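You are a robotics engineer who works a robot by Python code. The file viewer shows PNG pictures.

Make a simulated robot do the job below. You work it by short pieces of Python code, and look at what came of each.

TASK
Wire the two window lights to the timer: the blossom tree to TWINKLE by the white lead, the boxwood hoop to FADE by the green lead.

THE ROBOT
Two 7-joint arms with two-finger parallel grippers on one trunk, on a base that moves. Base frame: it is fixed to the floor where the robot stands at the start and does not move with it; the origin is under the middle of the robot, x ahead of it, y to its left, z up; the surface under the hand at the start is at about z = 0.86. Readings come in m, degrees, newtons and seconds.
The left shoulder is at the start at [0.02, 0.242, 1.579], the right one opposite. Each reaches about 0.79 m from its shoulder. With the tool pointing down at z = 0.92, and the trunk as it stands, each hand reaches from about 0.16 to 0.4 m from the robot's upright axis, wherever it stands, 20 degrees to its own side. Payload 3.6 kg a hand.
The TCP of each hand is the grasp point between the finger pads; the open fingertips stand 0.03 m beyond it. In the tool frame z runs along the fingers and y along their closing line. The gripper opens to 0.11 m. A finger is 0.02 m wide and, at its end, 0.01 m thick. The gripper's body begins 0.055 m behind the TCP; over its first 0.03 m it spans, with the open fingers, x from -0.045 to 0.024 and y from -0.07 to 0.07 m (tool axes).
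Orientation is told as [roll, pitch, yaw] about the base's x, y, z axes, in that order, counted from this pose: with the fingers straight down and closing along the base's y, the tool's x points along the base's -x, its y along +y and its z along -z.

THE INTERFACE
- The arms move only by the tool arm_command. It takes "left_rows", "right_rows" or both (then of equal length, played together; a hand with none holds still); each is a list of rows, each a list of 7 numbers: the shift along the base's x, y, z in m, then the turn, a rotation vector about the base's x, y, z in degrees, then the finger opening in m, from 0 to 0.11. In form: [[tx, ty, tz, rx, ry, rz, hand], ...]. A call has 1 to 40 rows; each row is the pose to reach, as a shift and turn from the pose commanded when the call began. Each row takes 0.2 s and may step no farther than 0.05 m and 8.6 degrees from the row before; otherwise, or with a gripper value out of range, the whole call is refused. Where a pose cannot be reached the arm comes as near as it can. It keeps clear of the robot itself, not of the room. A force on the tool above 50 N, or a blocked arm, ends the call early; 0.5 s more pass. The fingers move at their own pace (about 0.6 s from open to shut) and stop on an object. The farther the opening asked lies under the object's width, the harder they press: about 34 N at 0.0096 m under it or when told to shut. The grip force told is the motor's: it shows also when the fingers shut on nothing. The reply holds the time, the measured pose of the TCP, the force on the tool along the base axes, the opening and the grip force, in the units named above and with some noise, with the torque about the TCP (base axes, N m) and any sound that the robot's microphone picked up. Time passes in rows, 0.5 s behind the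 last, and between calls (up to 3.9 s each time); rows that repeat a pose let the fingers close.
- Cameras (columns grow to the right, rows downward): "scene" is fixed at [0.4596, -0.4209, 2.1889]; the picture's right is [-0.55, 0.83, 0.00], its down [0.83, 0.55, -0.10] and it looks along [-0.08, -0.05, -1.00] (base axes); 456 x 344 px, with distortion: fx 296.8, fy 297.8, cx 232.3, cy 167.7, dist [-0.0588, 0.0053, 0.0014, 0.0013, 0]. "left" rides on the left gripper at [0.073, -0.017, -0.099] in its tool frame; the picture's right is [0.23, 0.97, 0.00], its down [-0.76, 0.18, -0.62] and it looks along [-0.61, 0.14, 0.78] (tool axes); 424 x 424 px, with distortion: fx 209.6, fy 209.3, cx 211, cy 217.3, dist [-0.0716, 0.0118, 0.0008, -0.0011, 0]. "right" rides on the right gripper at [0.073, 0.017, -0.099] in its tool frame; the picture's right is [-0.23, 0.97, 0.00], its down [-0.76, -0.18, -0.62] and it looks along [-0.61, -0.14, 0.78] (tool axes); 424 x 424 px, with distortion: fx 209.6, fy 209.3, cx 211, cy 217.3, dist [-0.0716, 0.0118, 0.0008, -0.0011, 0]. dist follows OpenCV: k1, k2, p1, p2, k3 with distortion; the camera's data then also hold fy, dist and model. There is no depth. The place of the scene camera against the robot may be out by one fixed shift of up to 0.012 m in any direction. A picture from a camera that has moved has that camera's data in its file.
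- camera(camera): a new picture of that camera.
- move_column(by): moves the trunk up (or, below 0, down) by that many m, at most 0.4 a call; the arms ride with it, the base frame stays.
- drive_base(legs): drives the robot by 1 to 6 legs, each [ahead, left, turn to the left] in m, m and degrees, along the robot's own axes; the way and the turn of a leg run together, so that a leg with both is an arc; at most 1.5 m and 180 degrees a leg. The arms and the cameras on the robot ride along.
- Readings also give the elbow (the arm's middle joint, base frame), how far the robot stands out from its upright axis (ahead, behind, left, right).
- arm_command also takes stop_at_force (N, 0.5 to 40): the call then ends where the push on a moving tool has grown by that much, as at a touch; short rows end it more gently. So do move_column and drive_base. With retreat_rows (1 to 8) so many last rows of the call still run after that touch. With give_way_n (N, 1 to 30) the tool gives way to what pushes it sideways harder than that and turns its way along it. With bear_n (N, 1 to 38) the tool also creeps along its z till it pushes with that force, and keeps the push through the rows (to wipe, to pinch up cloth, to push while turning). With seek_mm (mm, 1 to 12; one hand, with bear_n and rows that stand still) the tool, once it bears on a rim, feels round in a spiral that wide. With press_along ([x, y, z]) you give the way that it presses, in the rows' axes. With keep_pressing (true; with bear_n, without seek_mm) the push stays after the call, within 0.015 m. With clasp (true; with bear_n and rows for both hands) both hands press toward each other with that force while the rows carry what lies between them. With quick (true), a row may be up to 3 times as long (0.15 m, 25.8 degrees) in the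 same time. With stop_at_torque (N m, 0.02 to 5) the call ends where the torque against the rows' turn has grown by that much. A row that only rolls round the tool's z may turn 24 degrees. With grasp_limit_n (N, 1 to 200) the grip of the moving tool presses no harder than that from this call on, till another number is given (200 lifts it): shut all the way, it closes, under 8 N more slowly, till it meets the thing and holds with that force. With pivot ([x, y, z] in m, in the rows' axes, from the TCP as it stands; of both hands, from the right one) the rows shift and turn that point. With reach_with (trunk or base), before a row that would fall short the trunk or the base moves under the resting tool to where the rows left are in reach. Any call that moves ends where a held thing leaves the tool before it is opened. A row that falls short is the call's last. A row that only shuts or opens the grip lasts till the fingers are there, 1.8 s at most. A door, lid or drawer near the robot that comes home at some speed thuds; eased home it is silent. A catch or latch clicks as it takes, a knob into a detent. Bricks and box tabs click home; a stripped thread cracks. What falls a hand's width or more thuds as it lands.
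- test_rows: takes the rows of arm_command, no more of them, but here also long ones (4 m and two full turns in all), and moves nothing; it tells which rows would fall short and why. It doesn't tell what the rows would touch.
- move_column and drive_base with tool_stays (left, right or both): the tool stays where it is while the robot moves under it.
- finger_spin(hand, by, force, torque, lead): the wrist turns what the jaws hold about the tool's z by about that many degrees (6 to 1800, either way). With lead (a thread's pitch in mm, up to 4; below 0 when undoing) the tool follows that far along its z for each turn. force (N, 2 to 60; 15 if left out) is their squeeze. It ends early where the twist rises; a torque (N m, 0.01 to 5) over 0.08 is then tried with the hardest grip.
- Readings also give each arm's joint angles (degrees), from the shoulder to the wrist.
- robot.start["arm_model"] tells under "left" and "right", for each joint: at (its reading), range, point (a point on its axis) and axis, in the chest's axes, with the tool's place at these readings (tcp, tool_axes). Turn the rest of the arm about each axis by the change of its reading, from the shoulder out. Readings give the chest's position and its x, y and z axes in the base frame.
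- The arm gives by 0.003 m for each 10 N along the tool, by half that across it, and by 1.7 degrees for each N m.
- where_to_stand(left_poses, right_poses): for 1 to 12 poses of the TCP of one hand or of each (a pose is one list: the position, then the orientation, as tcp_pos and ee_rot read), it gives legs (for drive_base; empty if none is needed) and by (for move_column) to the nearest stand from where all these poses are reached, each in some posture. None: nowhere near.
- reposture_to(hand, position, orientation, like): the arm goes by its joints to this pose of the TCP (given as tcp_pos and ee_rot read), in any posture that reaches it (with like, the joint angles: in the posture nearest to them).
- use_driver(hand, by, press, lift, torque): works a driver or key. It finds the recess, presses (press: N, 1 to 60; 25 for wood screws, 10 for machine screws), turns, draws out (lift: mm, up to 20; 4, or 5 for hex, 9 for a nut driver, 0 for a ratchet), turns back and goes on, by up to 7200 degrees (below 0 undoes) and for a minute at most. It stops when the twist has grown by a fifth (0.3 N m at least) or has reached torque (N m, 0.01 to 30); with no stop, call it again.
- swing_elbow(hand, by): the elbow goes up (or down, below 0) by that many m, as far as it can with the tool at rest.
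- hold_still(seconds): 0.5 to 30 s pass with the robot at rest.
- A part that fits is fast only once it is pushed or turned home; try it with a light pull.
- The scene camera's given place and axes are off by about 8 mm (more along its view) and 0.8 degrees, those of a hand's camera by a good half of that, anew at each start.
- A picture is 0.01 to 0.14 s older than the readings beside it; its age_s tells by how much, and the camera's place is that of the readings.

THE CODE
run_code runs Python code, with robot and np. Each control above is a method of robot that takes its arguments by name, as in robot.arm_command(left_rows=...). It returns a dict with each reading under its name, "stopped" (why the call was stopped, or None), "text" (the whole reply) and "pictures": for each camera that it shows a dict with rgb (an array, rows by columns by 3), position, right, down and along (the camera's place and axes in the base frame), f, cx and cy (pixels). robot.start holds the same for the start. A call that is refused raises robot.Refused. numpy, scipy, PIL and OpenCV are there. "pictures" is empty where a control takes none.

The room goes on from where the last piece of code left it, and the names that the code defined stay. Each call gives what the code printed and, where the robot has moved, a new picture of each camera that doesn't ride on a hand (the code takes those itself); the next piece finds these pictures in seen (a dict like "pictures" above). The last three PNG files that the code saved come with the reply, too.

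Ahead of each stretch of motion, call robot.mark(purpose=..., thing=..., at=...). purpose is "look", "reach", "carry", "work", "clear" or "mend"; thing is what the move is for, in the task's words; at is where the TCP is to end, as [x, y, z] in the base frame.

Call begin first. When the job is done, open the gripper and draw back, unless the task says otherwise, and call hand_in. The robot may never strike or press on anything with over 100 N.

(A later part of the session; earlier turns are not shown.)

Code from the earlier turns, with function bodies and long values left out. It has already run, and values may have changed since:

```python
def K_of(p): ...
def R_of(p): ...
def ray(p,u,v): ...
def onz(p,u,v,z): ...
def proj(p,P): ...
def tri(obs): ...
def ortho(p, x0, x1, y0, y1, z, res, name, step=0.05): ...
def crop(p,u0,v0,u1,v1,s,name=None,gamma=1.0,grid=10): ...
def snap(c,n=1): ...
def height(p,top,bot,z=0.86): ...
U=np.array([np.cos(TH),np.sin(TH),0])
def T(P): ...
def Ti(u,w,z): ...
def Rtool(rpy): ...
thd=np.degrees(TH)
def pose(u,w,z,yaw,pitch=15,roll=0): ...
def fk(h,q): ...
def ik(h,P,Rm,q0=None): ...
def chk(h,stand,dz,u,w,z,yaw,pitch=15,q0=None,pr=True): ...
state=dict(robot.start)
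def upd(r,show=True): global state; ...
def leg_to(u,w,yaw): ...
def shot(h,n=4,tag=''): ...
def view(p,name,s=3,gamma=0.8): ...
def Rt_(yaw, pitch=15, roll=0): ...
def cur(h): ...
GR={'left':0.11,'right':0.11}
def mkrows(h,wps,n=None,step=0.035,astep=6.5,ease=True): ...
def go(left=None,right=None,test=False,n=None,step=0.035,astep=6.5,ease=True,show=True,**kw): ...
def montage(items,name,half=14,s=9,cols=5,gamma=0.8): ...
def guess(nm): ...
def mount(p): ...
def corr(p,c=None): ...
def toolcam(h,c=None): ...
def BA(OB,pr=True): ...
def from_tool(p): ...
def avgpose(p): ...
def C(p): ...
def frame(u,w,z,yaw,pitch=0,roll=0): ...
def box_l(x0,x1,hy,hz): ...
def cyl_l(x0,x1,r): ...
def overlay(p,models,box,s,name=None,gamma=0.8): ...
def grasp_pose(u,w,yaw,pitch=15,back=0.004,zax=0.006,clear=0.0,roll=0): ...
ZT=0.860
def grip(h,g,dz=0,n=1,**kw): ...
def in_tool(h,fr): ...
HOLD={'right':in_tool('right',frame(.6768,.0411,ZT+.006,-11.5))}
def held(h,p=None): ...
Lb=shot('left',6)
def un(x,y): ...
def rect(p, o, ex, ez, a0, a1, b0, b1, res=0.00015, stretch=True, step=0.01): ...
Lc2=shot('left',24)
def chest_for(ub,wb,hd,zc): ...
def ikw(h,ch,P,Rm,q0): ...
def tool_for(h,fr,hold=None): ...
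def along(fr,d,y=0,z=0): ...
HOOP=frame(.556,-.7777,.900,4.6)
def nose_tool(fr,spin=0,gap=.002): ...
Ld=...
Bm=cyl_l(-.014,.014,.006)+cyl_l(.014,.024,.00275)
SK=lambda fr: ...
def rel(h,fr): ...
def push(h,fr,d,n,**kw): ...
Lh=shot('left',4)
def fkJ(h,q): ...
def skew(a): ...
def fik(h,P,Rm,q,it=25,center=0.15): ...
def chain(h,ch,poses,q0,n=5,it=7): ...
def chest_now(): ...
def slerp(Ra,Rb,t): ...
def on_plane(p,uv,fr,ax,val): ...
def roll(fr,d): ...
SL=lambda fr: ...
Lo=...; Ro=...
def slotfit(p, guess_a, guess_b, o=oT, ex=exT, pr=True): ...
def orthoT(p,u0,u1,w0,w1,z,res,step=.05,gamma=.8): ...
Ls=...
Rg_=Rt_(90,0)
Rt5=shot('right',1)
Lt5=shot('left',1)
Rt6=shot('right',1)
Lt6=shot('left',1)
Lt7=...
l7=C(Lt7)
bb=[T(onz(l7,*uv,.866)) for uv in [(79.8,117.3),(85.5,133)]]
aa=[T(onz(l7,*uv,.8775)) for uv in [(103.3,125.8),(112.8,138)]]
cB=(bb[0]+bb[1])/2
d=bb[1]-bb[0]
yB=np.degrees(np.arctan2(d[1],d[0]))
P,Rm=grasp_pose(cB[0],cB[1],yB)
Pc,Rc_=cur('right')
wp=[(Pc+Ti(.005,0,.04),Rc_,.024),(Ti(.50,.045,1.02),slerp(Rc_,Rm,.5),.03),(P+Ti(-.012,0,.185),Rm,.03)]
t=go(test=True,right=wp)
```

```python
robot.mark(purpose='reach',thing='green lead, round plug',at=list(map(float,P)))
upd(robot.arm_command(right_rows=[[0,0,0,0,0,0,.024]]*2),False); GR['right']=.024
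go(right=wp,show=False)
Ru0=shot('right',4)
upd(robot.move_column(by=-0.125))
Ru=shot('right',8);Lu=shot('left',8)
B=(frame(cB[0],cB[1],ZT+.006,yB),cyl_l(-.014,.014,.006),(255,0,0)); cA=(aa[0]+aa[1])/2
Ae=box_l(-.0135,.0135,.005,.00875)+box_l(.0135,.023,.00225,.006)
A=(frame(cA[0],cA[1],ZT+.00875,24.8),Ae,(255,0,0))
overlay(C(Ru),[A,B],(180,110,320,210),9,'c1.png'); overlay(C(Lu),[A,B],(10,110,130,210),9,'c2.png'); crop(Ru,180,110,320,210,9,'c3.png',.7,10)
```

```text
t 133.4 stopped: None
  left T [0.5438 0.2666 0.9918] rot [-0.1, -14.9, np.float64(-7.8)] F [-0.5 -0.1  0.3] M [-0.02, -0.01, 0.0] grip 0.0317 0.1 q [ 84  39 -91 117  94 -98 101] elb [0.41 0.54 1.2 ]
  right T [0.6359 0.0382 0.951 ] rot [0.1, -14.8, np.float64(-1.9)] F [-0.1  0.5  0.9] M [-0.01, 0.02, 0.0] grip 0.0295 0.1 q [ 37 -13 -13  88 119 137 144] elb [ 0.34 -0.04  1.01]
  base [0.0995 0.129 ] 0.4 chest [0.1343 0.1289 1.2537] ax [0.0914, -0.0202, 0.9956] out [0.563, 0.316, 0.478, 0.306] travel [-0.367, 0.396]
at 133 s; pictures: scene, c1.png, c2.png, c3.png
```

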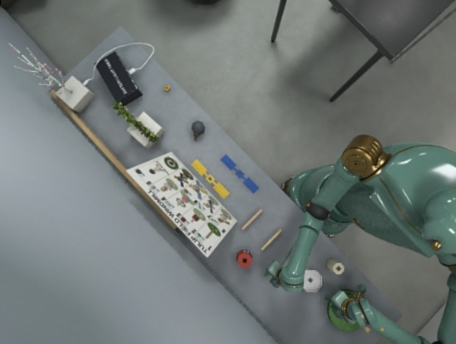

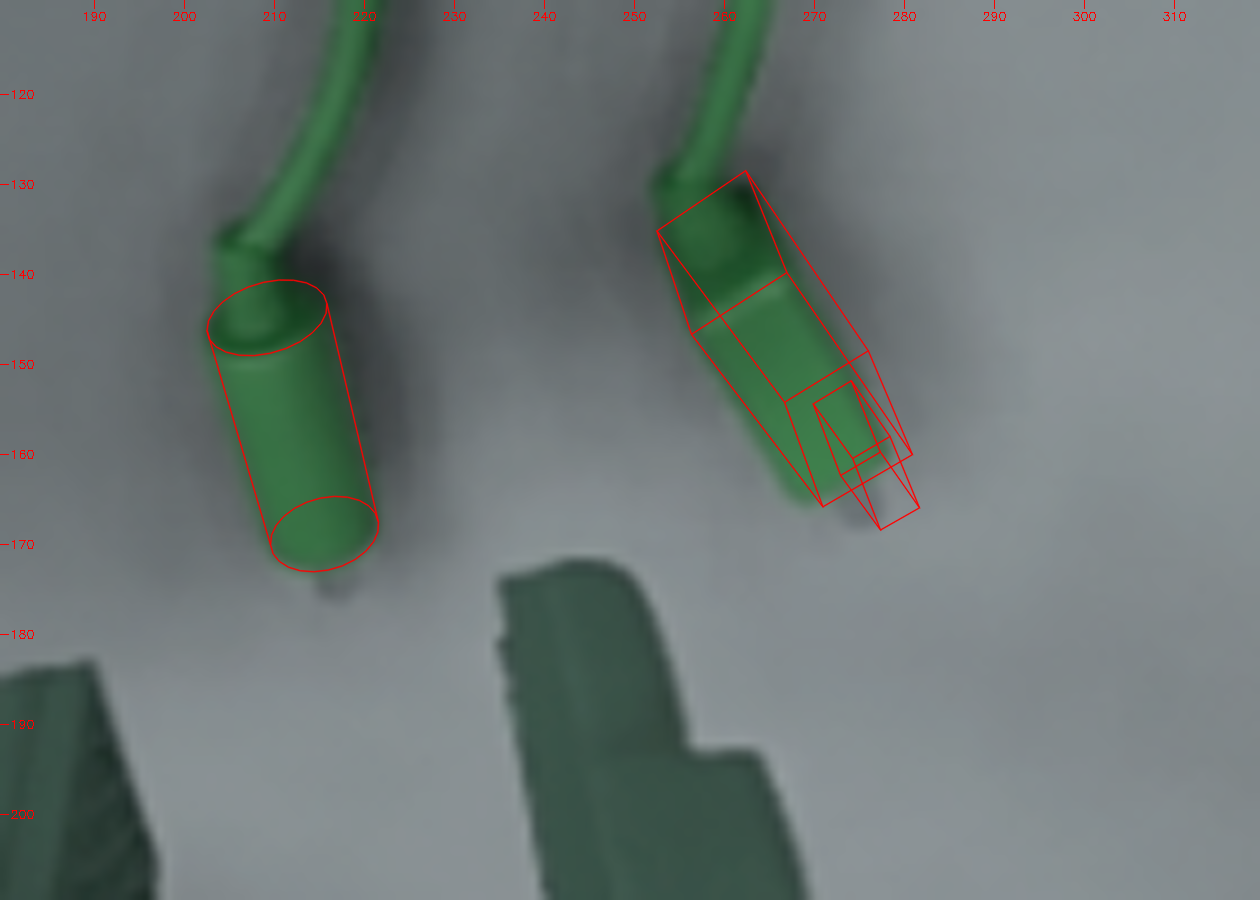

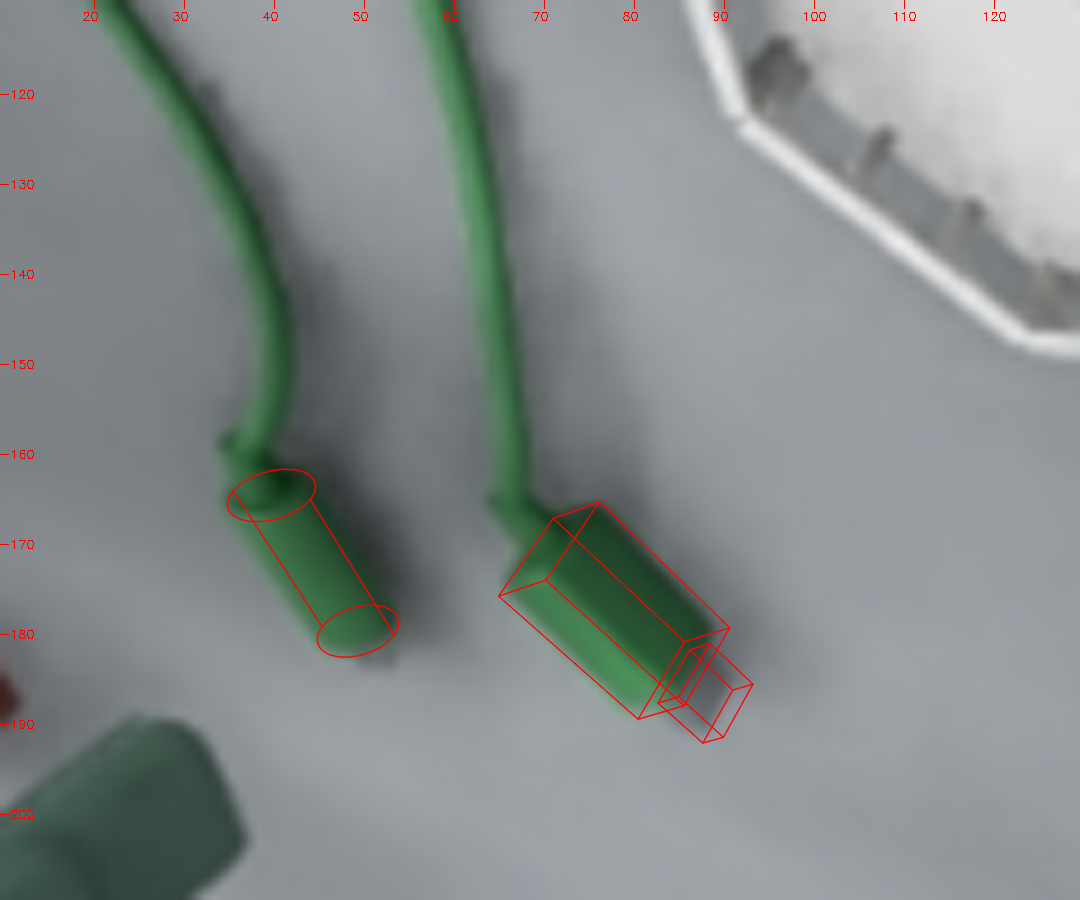

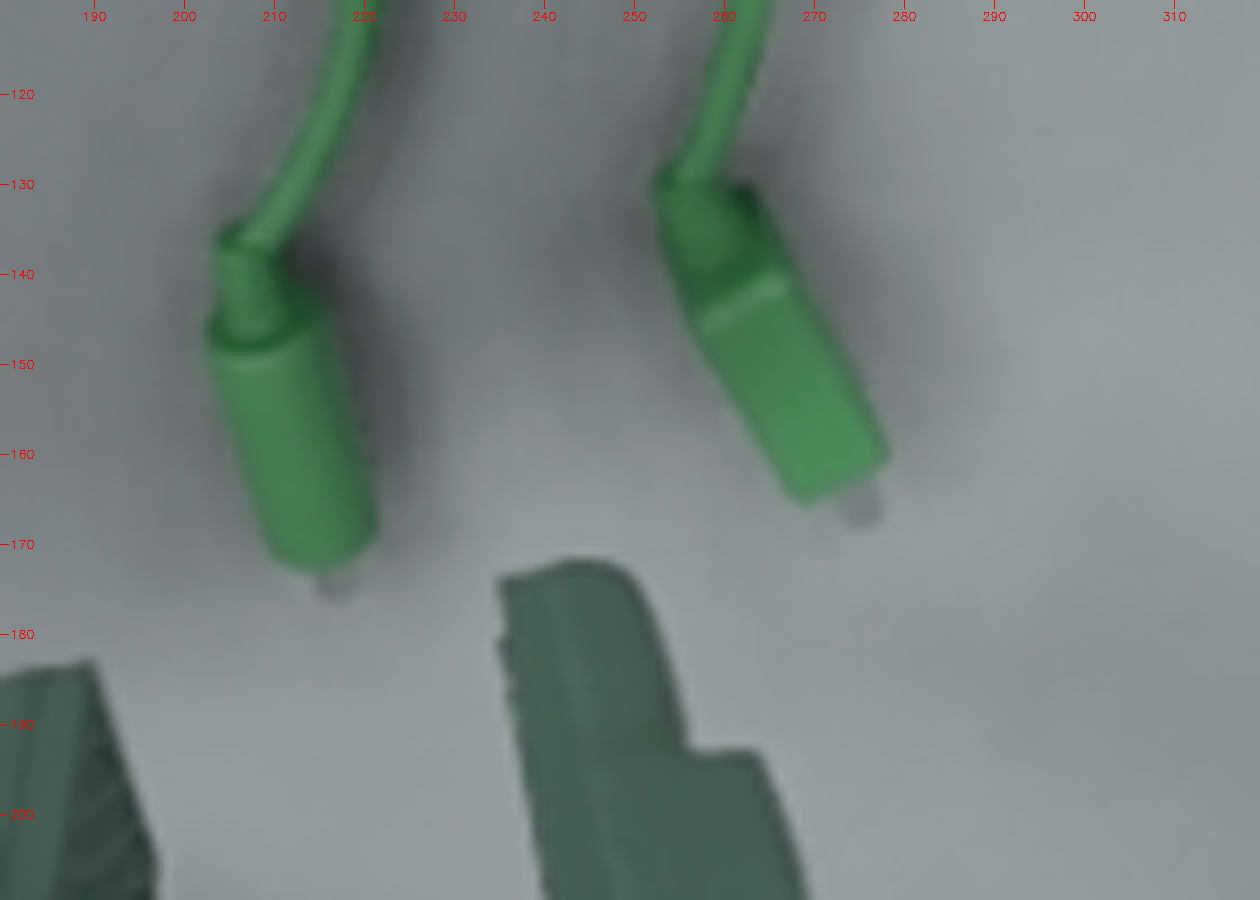

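```python
P,Rm=grasp_pose(cB[0],cB[1],yB,back=.0045)
t=go(test=True,right=[(P+[0,0,.03],Rm,.028),(P-[0,0,.003],Rm,.026)])
if 'every row' in t:
    go(right=[(P+[0,0,.03]-.002*U,Rm,.028),(P+[0,0,.006],Rm,.026)],step=.018,show=False)
    go(right=[(P-[0,0,.003],Rm,.026)],step=.004,ease=False,stop_at_force=3)
    print('nominal',T(P))
    if state['stopped'] and abs(state['right_tcp_pos'][2]-P[2])<.002:
        grip('right',0,.0003,3)
    Rv=shot('right',8);Lv=shot('left',8)
    A=(frame(.6593,.0843,ZT+.00875,19.5),Ae,(255,0,0))
    overlay(C(Rv),[A,B],(180,140,320,240),9,'c1.png'); overlay(C(Lv),[A,B],(10,110,130,210),9,'c2.png')
```

```text
4 rows: every row is in reach
t 136.3 stopped: stopped in row 3 (right hand): the force on the tool changed by as much as was asked; the commanded pose now lies on the row's line, as far along as the tool got
  left T [0.544  0.2654 0.9913] rot [-0.1, -14.8, np.float64(-7.8)] F [-0.  -0.3 -0.4] M [0.01, 0.02, -0.02] grip 0.0317 0.1 q [ 84  40 -91 117  94 -98 101] elb [0.41 0.55 1.2 ]
  right T [0.6468 0.037  0.8916] rot [0.0, -14.9, np.float64(-2.3)] F [-0.4  1.2  1.6] M [0.01, 0.04, 0.04] grip 0.0258 0.0 q [ 34 -14 -10  79 128 118 155] elb [ 0.33 -0.03  1.  ]
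  base [0.0995 0.129 ] 0.4 chest [0.1366 0.129  1.2544] ax [0.0925, -0.0205, 0.9955] out [0.575, 0.316, 0.479, 0.307] travel [-0.367, 0.396]
  extra {"right joints allow a turn about the tool's z of": [0.0, -350.0], 'stopped in row 3 (right hand)': "the force on the tool changed by as much as was asked; the commanded pose now lies on the row's line, as far along as the tool got"}
nominal [0.6463 0.0366 0.8914]
t 137.3 stopped: None
  left T [0.5442 0.2655 0.9911] rot [-0.1, -14.8, np.float64(-7.8)] F [-0.7 -0.5 -0.5] M [0.0, -0.01, -0.02] grip 0.0317 0.1 q [ 84  40 -91 117  94 -98 101] elb [0.41 0.55 1.2 ]
  right T [0.6466 0.0365 0.892 ] rot [0.0, -14.9, np.float64(-2.3)] F [ 0.9  0.  -0.4] M [0.0, 0.0, -0.04] grip 0.0116 33.4 q [ 34 -14 -10  80 128 119 155] elb [ 0.33 -0.03  1.  ]
  base [0.0995 0.1289] 0.4 chest [0.1369 0.1289 1.2544] ax [0.0928, -0.0205, 0.9955] out [0.574, 0.316, 0.479, 0.306] travel [-0.367, 0.396]
  extra {'left_mean force': [0.08, 0.28, -0.29], 'right_mean force': [0.18, -0.11, -0.4], "right joints allow a turn about the tool's z of": [0.0, -350.0]}
at 137 s; pictures: scene, c1.png, c2.png
```

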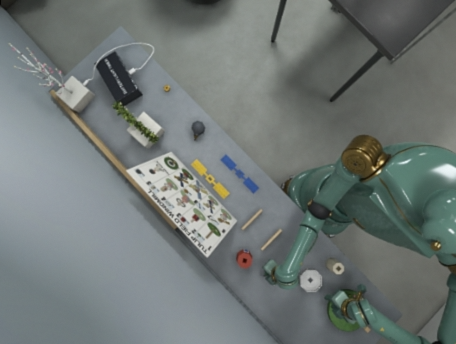

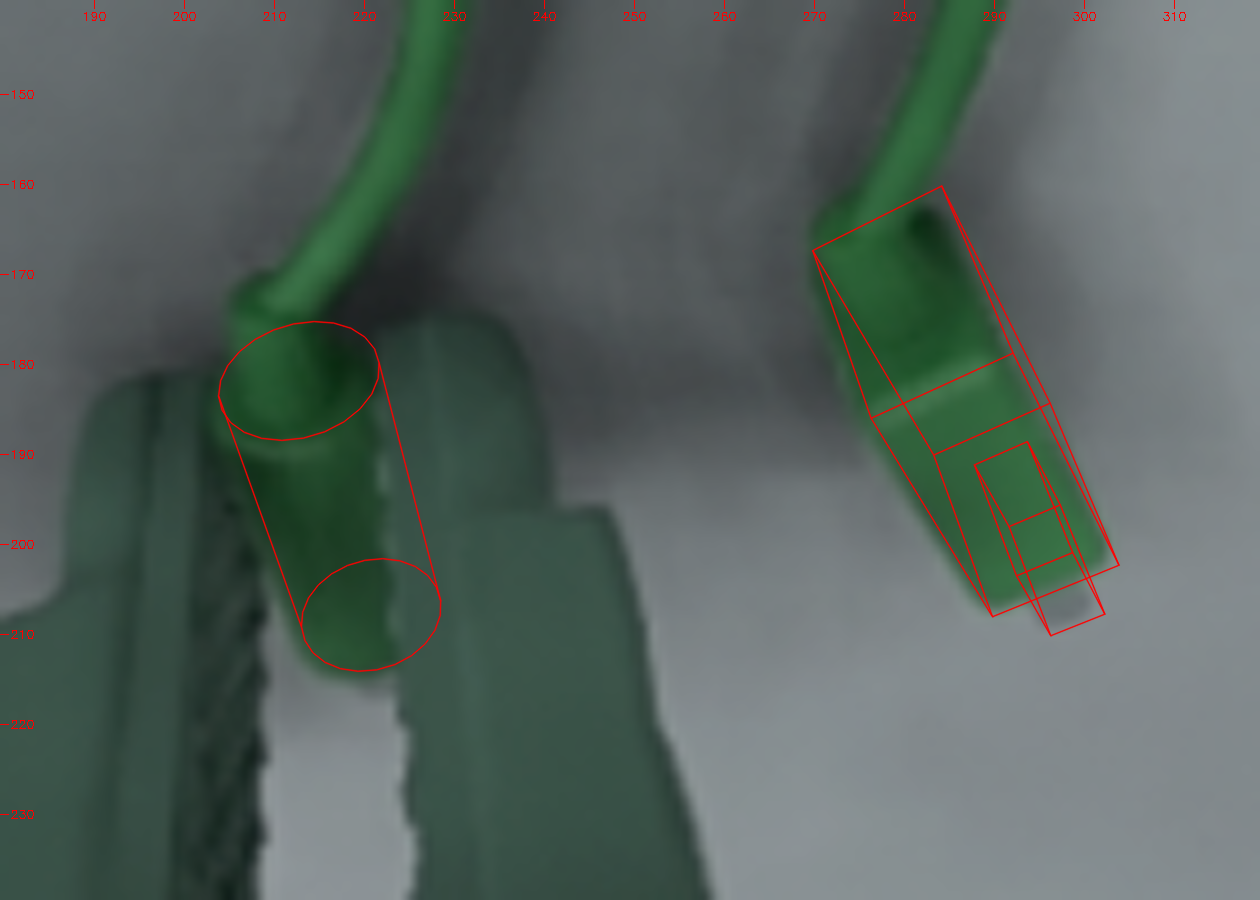

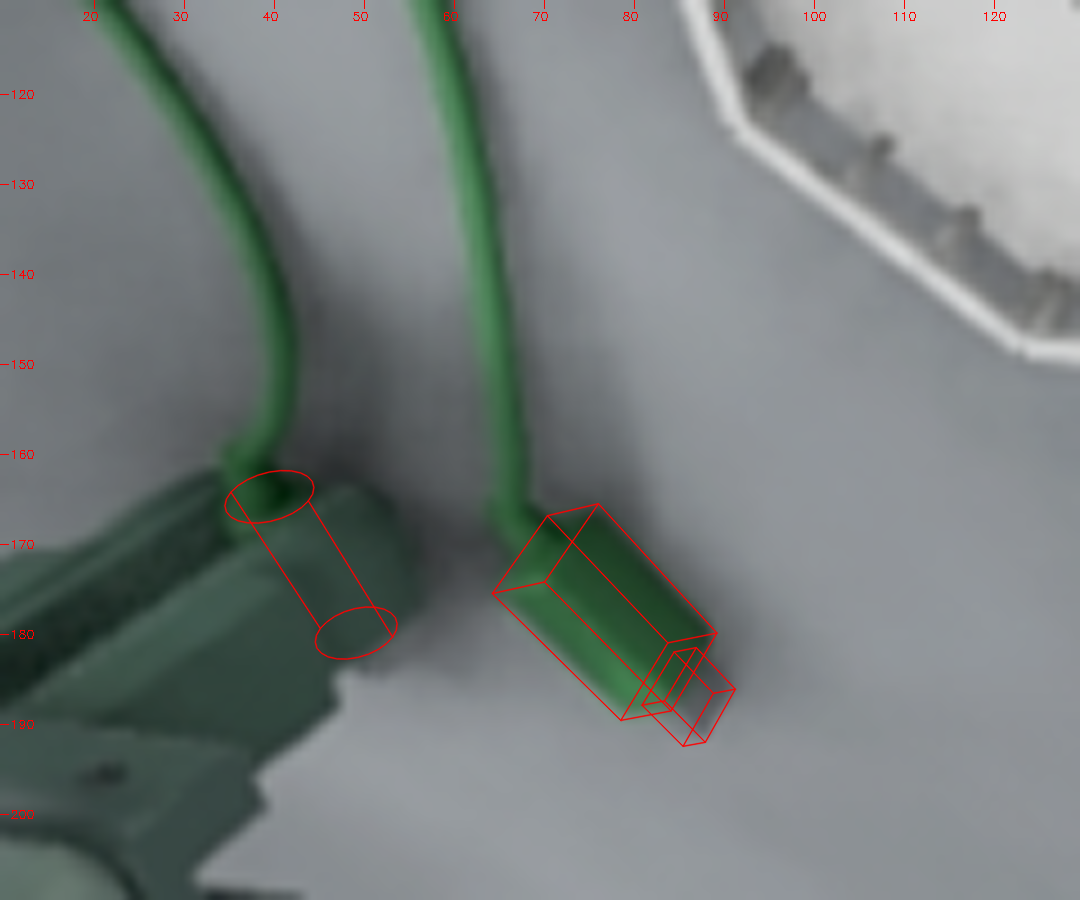

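```python
HOLD['right']=in_tool('right',frame(cB[0]+.0005,cB[1],ZT+.006,-2.3)); HOLD['right'][0][1]=0; print(HOLD['right'][0])
PL,RL=grasp_pose(.6593,.0843,19.5,zax=.00875,clear=.0012,back=.0045); print(T(PL))
kw=dict(right=[(Ti(.635,.03,.94),Rt_(-2),0),(Ti(.60,-.04,.985),Rt_(0),0),(Ti(.57,-.115,.99),Rt_(3),0)],
        left=[(Ti(.56,.255,.99),Rt_(-5),.032),(Ti(.61,.17,.975),Rt_(10),.032),(PL+[0,0,.035],RL,.03)])
t=go(test=True,**kw); 
go(test=True,left=kw['left']+[(PL,RL,.03)],right=kw['right'])
if 'every row' in t:
    robot.mark(purpose='reach',thing='green lead, flat plug',at=list(map(float,PL)))
    go(step=.025,**kw)
    Lw=shot('left',8);Rw=shot('right',4)
    overlay(C(Lw),[A],(150,110,270,210),9,'c1.png'); crop(Rw,0,0,424,300,3,'c2.png',.7,20)
```

```text
[-0.00449133  0.          0.02809969]
[0.649  0.0807 0.8926]
9 rows: every row is in reach
10 rows: every row is in reach
t 140.5 stopped: None
  left T [0.6491 0.0807 0.9273] rot [0.3, -15.0, np.float64(19.3)] F [ 0.2 -0.6  0.1] M [-0.02, 0.02, 0.01] grip 0.0306 0.1 q [ 79  -7 -93  54  90 -94 114] elb [0.45 0.3  1.17]
  right T [ 0.5695 -0.1164  0.9894] rot [-0.2, -15.3, np.float64(3.1)] F [ 0.1 -0.3 -0.2] M [0.01, 0.0, -0.01] grip 0.0116 34.3 q [ 31  20 -14 115 132 163 128] elb [ 0.31 -0.22  1.  ]
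  base [0.0995 0.129 ] 0.4 chest [0.1342 0.1292 1.254 ] ax [0.0921, -0.0207, 0.9955] out [0.579, 0.316, 0.301, 0.41] travel [-0.367, 0.396]
  extra {"left joints allow a turn about the tool's z of": [280.0, -60.0], "right joints allow a turn about the tool's z of": [40.0, -330.0]}
at 140 s; pictures: scene, c1.png, c2.png
```

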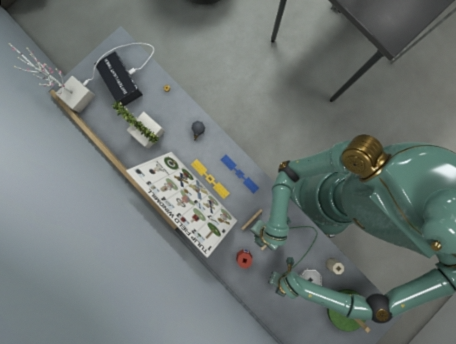

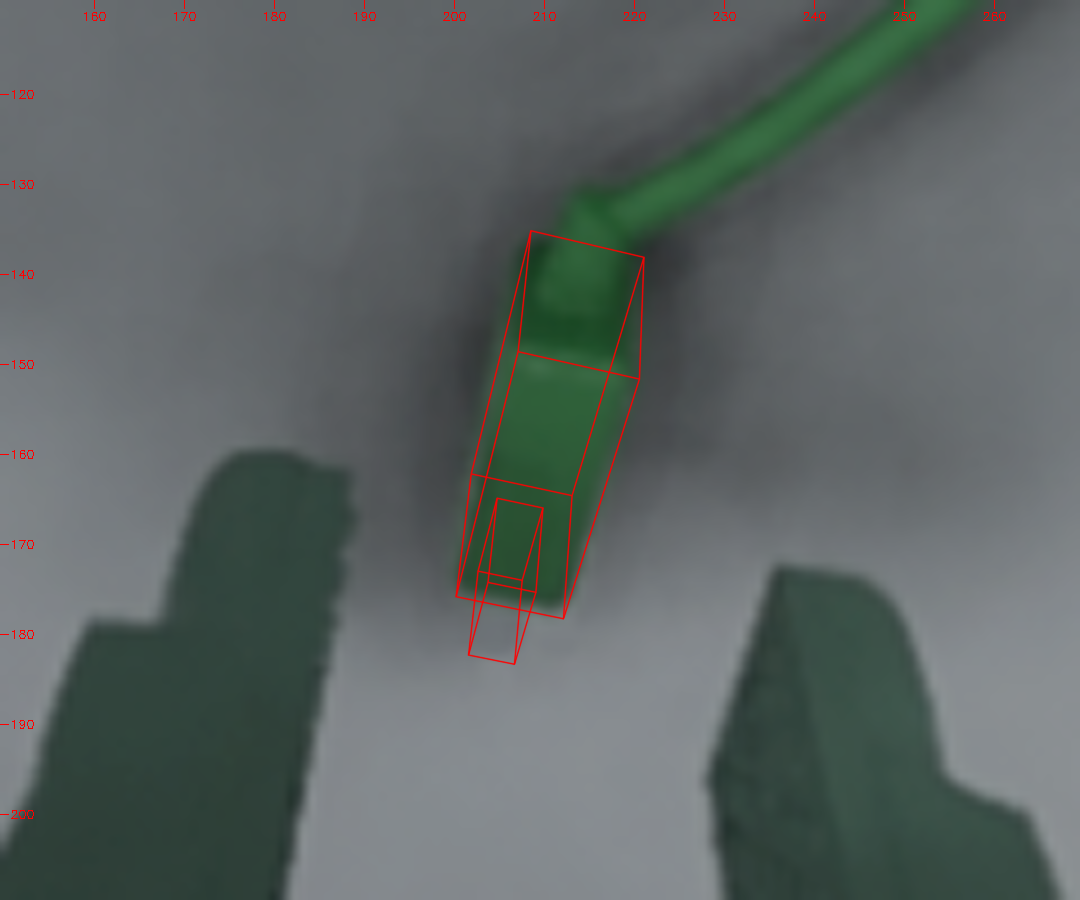

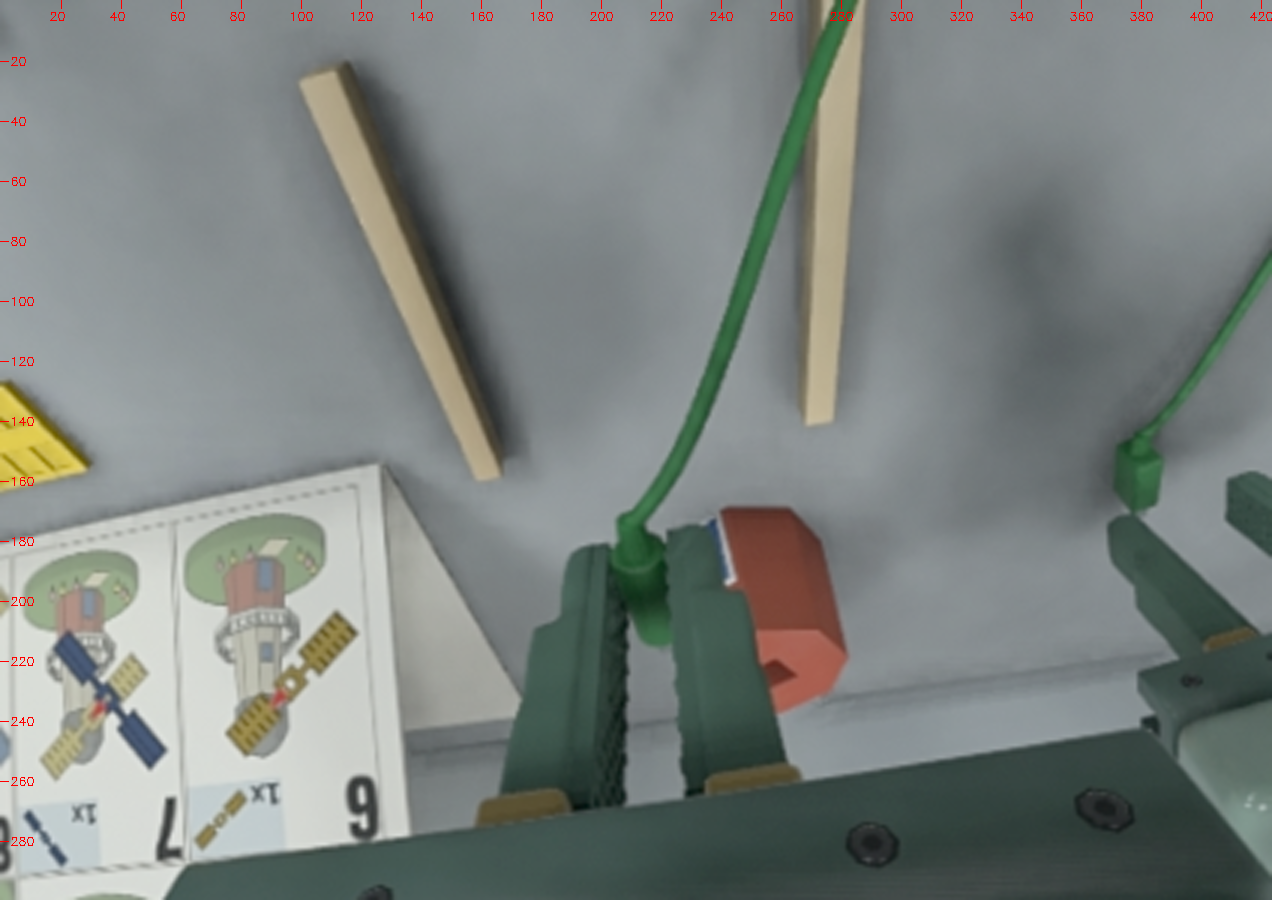

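```python
PL,RL=grasp_pose(.6586,.0838,19.5,zax=.00875,clear=.0012,back=.0045)
go(left=[(PL+[0,0,.012],RL,.028),(PL,RL,.024)],step=.012,show=False)
if state['stopped'] is None and abs(state['left_wrist_force'][2])<3:
    grip('left',0.0,0,3)
    HOLD['left']=in_tool('left',frame(.6586,.0838,ZT+.00875,state['left_ee_rot'][2]-thd)); HOLD['left'][0][1]=0; print(HOLD['left'][0])
    Lx=shot('left',6)
    overlay(C(Lx),[(held('left'),Ae,(255,0,0))],(150,140,270,240),9,'c1.png')
    if .008<state['left_grip_width']<.011:
        robot.mark(purpose='carry',thing='green lead',at=list(map(float,Ti(.58,.10,1.2))))
        kw=dict(left=[(Ti(.64,.08,.935),Rt_(16),0),(Ti(.575,.095,.99),Rt_(0),0)])
        t=go(test=True,**kw)
        if 'every row' in t:
            go(step=.025,show=False,**kw)
            upd(robot.move_column(by=0.22))
            Ly=shot('left',2);Ry=shot('right',2)
            crop(Ly,0,0,424,300,3,'c2.png',0.8,20);crop(Ry,0,0,424,300,3,'c3.png',0.8,20)
```

```text
t 142.8 stopped: None
  left T [0.6478 0.0806 0.8937] rot [-0.1, -15.2, np.float64(19.4)] F [-0.1 -0.4  1.6] M [-0.01, 0.03, 0.02] grip 0.0096 33.8 q [ 76  -9 -94  50  86 -89 110] elb [0.44 0.3  1.15]
  right T [ 0.5694 -0.1163  0.9894] rot [-0.2, -15.3, np.float64(3.1)] F [-0.2  0.4 -0.6] M [0.03, 0.0, -0.06] grip 0.0116 34.0 q [ 31  20 -14 115 132 163 128] elb [ 0.31 -0.22  1.  ]
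  base [0.0995 0.1289] 0.4 chest [0.1342 0.1294 1.254 ] ax [0.0921, -0.0206, 0.9955] out [0.579, 0.316, 0.302, 0.41] travel [-0.367, 0.396]
  extra {'left_mean force': [0.34, -0.08, 0.07], 'right_mean force': [0.03, 0.19, -0.23], "left joints allow a turn about the tool's z of": [280.0, -60.0]}
[-0.00430682  0.          0.0270256 ]
6 rows: every row is in reach
t 148.1 stopped: None
  left T [0.5755 0.0945 1.2078] rot [-0.2, -15.0, np.float64(0.2)] F [-0.4 -0.8 -0.2] M [-0.04, 0.03, -0.05] grip 0.0096 33.7 q [ 83   4 -95  81  97 -96 108] elb [0.44 0.36 1.43]
  right T [ 0.5697 -0.116   1.2087] rot [-0.3, -15.3, np.float64(3.1)] F [ 0.4 -0.4 -0.8] M [0.02, 0.02, -0.01] grip 0.0116 33.8 q [ 29  11  -8 107 121 164 116] elb [ 0.29 -0.16  1.22]
  base [0.0995 0.1289] 0.4 chest [0.1042 0.1299 1.4732] ax [0.0091, -0.0023, 1.0] out [0.503, 0.316, 0.305, 0.354] travel [-0.587, 0.176]
at 148 s; pictures: scene, c1.png, c2.png, c3.png
```

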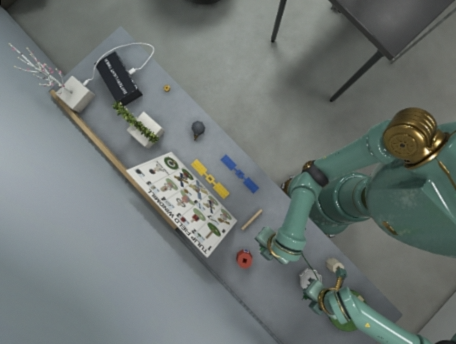

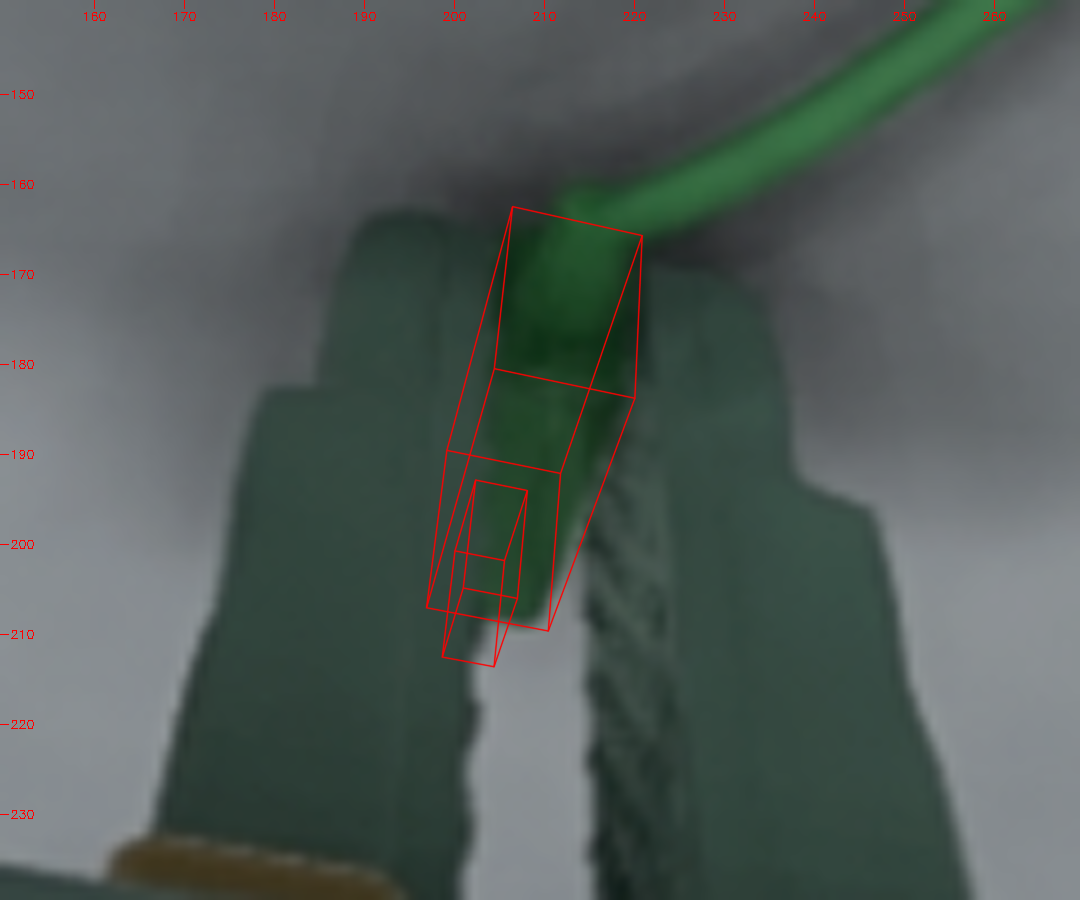

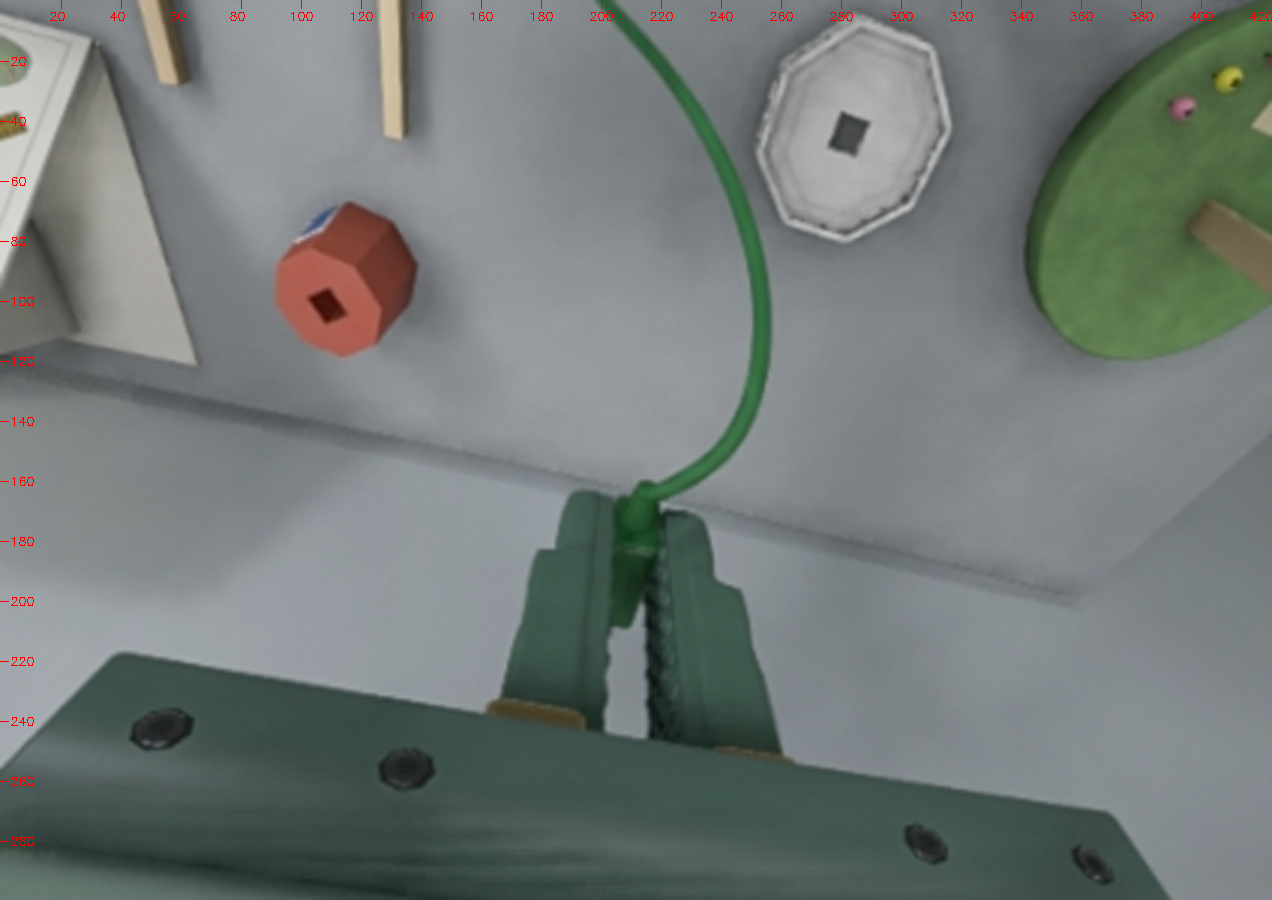

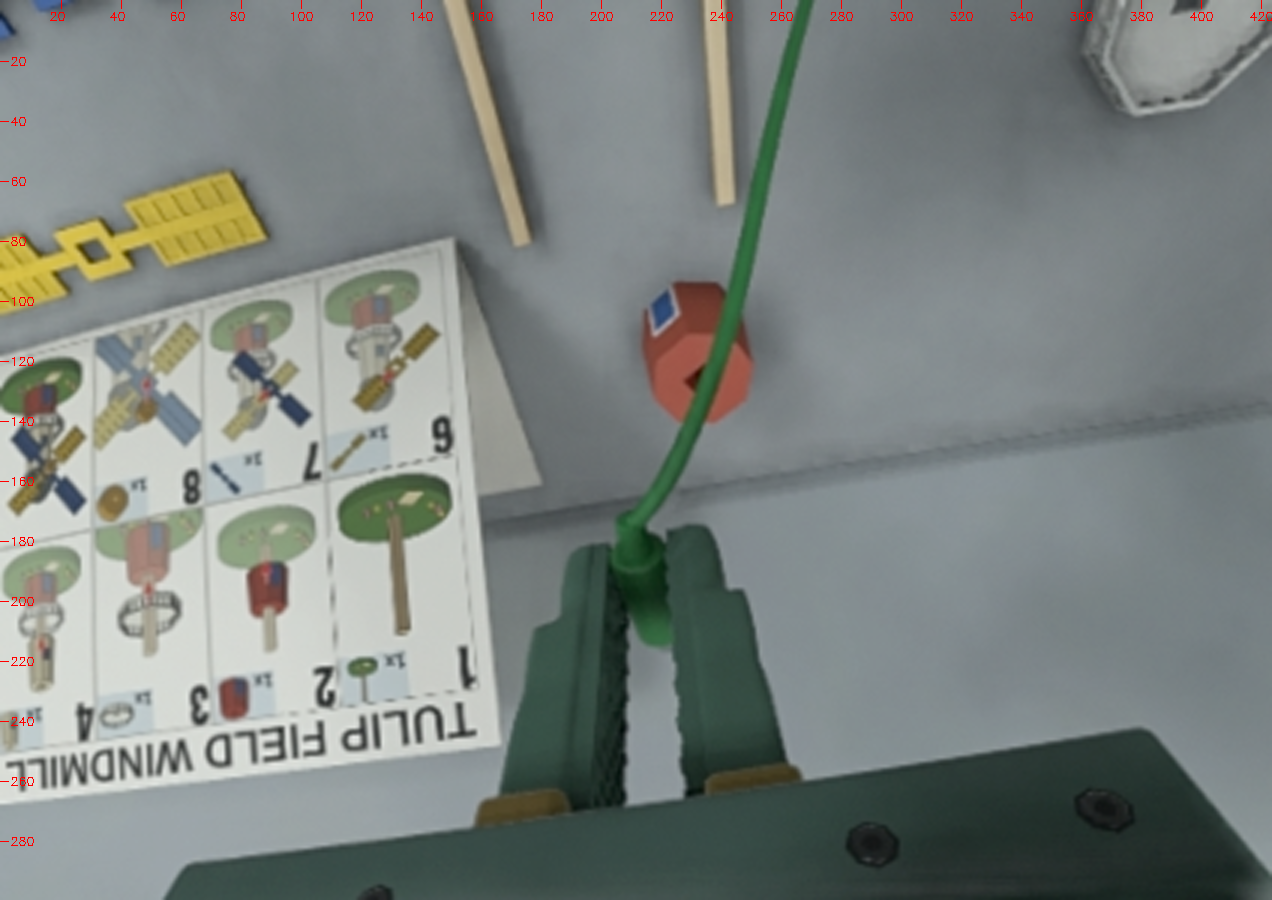

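```python
def blob(p,uv,r=6):
    u,v=int(round(uv[0])),int(round(uv[1])); g=p['rgb'][v-r:v+r+1,u-r:u+r+1].astype(float).mean(2)
    bg=np.median(g); w=np.clip(bg-g-.35*(bg-g.min()),0,None); yy,xx=np.mgrid[v-r:v+r+1,u-r:u+r+1]
    return (w*xx).sum()/w.sum(),(w*yy).sum()/w.sum()
obH=[]
for p in (Lb,Lc2,Ld,Lh,Lo,Ls,Ro):
    c=C(p); obH.append((c,*blob(c,proj(c,HOOP[0])[0],4 if p is Lb or p is Ro else 6)))
X,res=tri(obH); print(T(X),[r.tolist() for r in res])
cs=C(Ls); print([T(onz(cs,*uv,.9275)) for uv in [(233,149.7),(327,155)]],[T(onz(C(Ld),*un(*uv),.9275)) for uv in [(352,768),(57,762)]])
robot.mark(purpose='carry',thing='green lead, round plug to the boxwood hoop',at=list(map(float,tool_for('right',along(HOOP,-.014))[0])))
upd(robot.drive_base(legs=[leg_to(.015,-.575,0)]))
upd(robot.move_column(by=-0.125))
Lz=shot('left',6);Rz=shot('right',6)
crop(Lz,0,0,424,300,3,'c1.png',0.8,20);overlay(C(Rz),[SK(HOOP)],(0,0,424,300),3,'c2.png')
```

```text
[ 0.5579 -0.7761  0.8986] [[1.1, -1.6], [-0.6, 0.7], [-0.1, -0.2], [-0.4, 0.8], [-0.6, 0.1], [0.3, 0.7], [-0.4, 0.1]]
[array([ 0.5611, -0.8307,  0.9275]), array([ 0.553 , -0.7239,  0.9275])] [array([ 0.5631, -0.8315,  0.9275]), array([ 0.5558, -0.7232,  0.9275])]
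t 153.8 stopped: None
  left T [ 0.4907 -0.6089  1.2084] rot [-0.1, -15.0, np.float64(0.4)] F [-0.2 -0.   0. ] M [0.01, 0.02, 0.01] grip 0.0096 34.3 q [ 83   4 -95  81  98 -96 109] elb [ 0.35 -0.33  1.43]
  right T [ 0.4861 -0.819   1.2098] rot [-0.2, -15.3, np.float64(3.2)] F [-0.2 -0.1 -0.6] M [0.02, -0.02, -0.02] grip 0.0116 34.8 q [ 29  11  -8 107 121 164 116] elb [ 0.21 -0.88  1.22]
  base [ 0.0162 -0.5773] 0.4 chest [ 0.0193 -0.575   1.4734] ax [0.0086, -0.0023, 1.0] out [0.503, 0.325, 0.304, 0.355] travel [-0.587, 0.176]
t 155.9 stopped: None
  left T [ 0.4912 -0.6083  1.0847] rot [-0.2, -15.0, np.float64(0.4)] F [-0.5 -0.5  0.1] M [0.0, -0.01, -0.01] grip 0.0096 33.3 q [ 85   5 -95  84  97 -97 111] elb [ 0.36 -0.34  1.31]
  right T [ 0.4851 -0.8186  1.0849] rot [-0.3, -15.4, np.float64(3.4)] F [-0.7 -1.6 -0.5] M [0.01, -0.04, -0.02] grip 0.0116 33.4 q [ 29  15 -11 110 126 163 121] elb [ 0.22 -0.89  1.09]
  base [ 0.0162 -0.5771] 0.4 chest [ 0.0295 -0.575   1.3509] ax [0.0395, -0.0087, 0.9992] out [0.502, 0.325, 0.306, 0.377] travel [-0.462, 0.301]
at 156 s; pictures: scene, c1.png, c2.png
```

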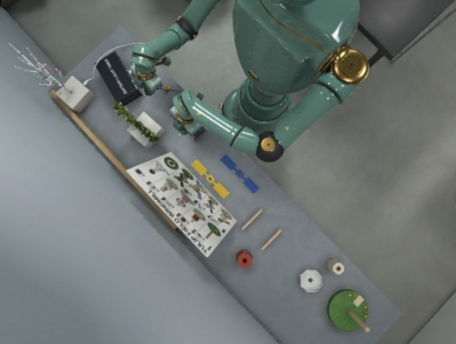

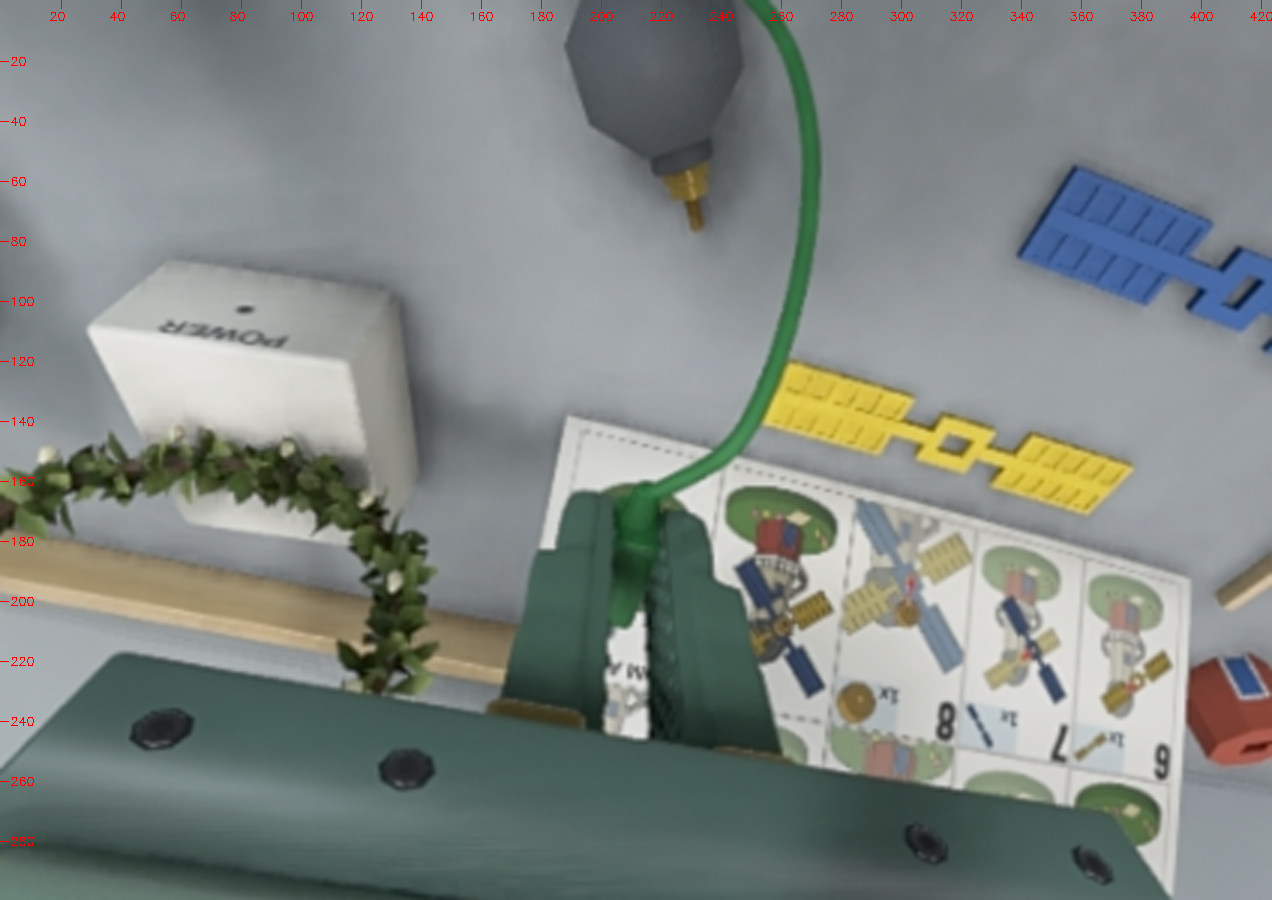

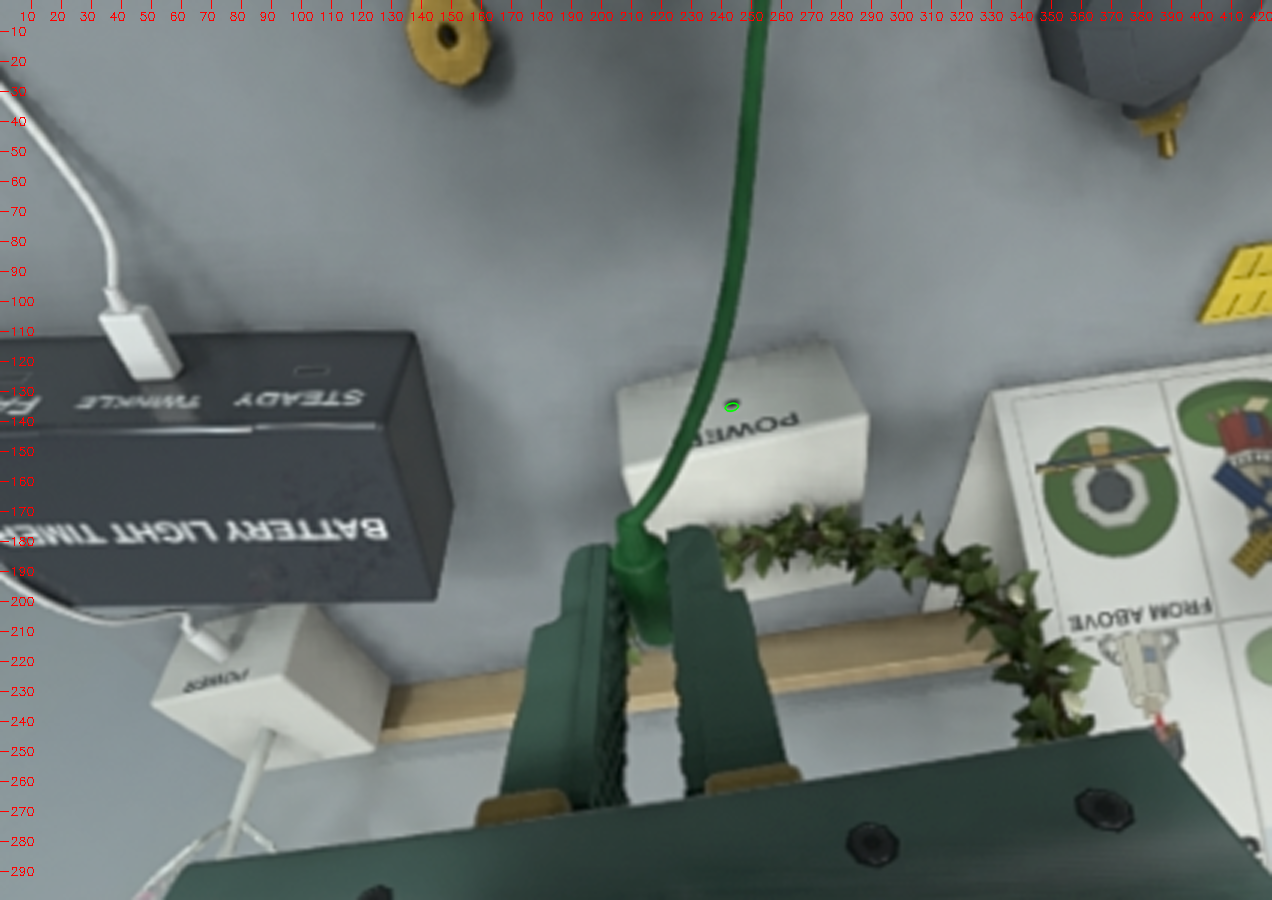

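```python
for p in (Lz,Rz):
    c=C(p); obH.append((c,*blob(c,proj(c,HOOP[0])[0],5)))
X,res=tri(obH[1:]); print(T(X),[r.tolist() for r in res])
HOOP=frame(*T(X),4.2)
kw=dict(right=[(*tool_for('right',along(HOOP,-.05,0,.05)),0),(*tool_for('right',along(HOOP,-.034)),0)])
t=go(test=True,right=kw['right']+[(*tool_for('right',along(HOOP,-.008)),0)])
if 'every row' in t:
    go(step=.02,**kw); rel('right',HOOP)
    La2=shot('left',8);Ra2=shot('right',8)
    M=[SK(HOOP),(held('right'),Bm,(255,0,0))]
    overlay(C(Ra2),M,(170,165,270,265),10,'c1.png')
    overlay(C(La2),M,(30,40,130,140),10,'c2.png')
    crop(Ra2,190,190,250,250,16,'c3.png',.8,5)
```

```text
[ 0.5568 -0.7765  0.8989] [[-0.3, 0.3], [0.2, -0.8], [-0.1, 0.2], [-0.1, -0.2], [0.3, -0.0], [0.1, -0.4], [-0.4, -0.3], [0.4, 0.9]]
8 rows: every row is in reach
t 158.8 stopped: None
  left T [ 0.4907 -0.6089  1.0835] rot [-0.2, -14.9, np.float64(0.4)] F [-0.1  0.7  0.3] M [-0.01, -0.03, 0.0] grip 0.0096 34.8 q [ 85   5 -95  84  98 -97 111] elb [ 0.36 -0.33  1.3 ]
  right T [ 0.5129 -0.7785  0.9249] rot [0.1, -15.1, np.float64(3.8)] F [ 0.2  0.  -0.7] M [-0.03, 0.04, 0.04] grip 0.0116 34.6 q [ 20 -10   5  87 136 109 137] elb [ 0.17 -0.77  1.07]
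  base [ 0.0163 -0.5771] 0.4 chest [ 0.0322 -0.5753  1.3487] ax [0.0413, -0.009, 0.9991] out [0.523, 0.325, 0.306, 0.303] travel [-0.462, 0.301]
  extra {"right joints allow a turn about the tool's z of": [0.0, -330.0]}
   plug centre in socket frame mm [-32.3   1.2   0. ] rpy [ 0.1 -0.2 -0.4] F [ 0.2  0.  -0.7]
at 159 s; pictures: scene, c1.png, c2.png, c3.png
```

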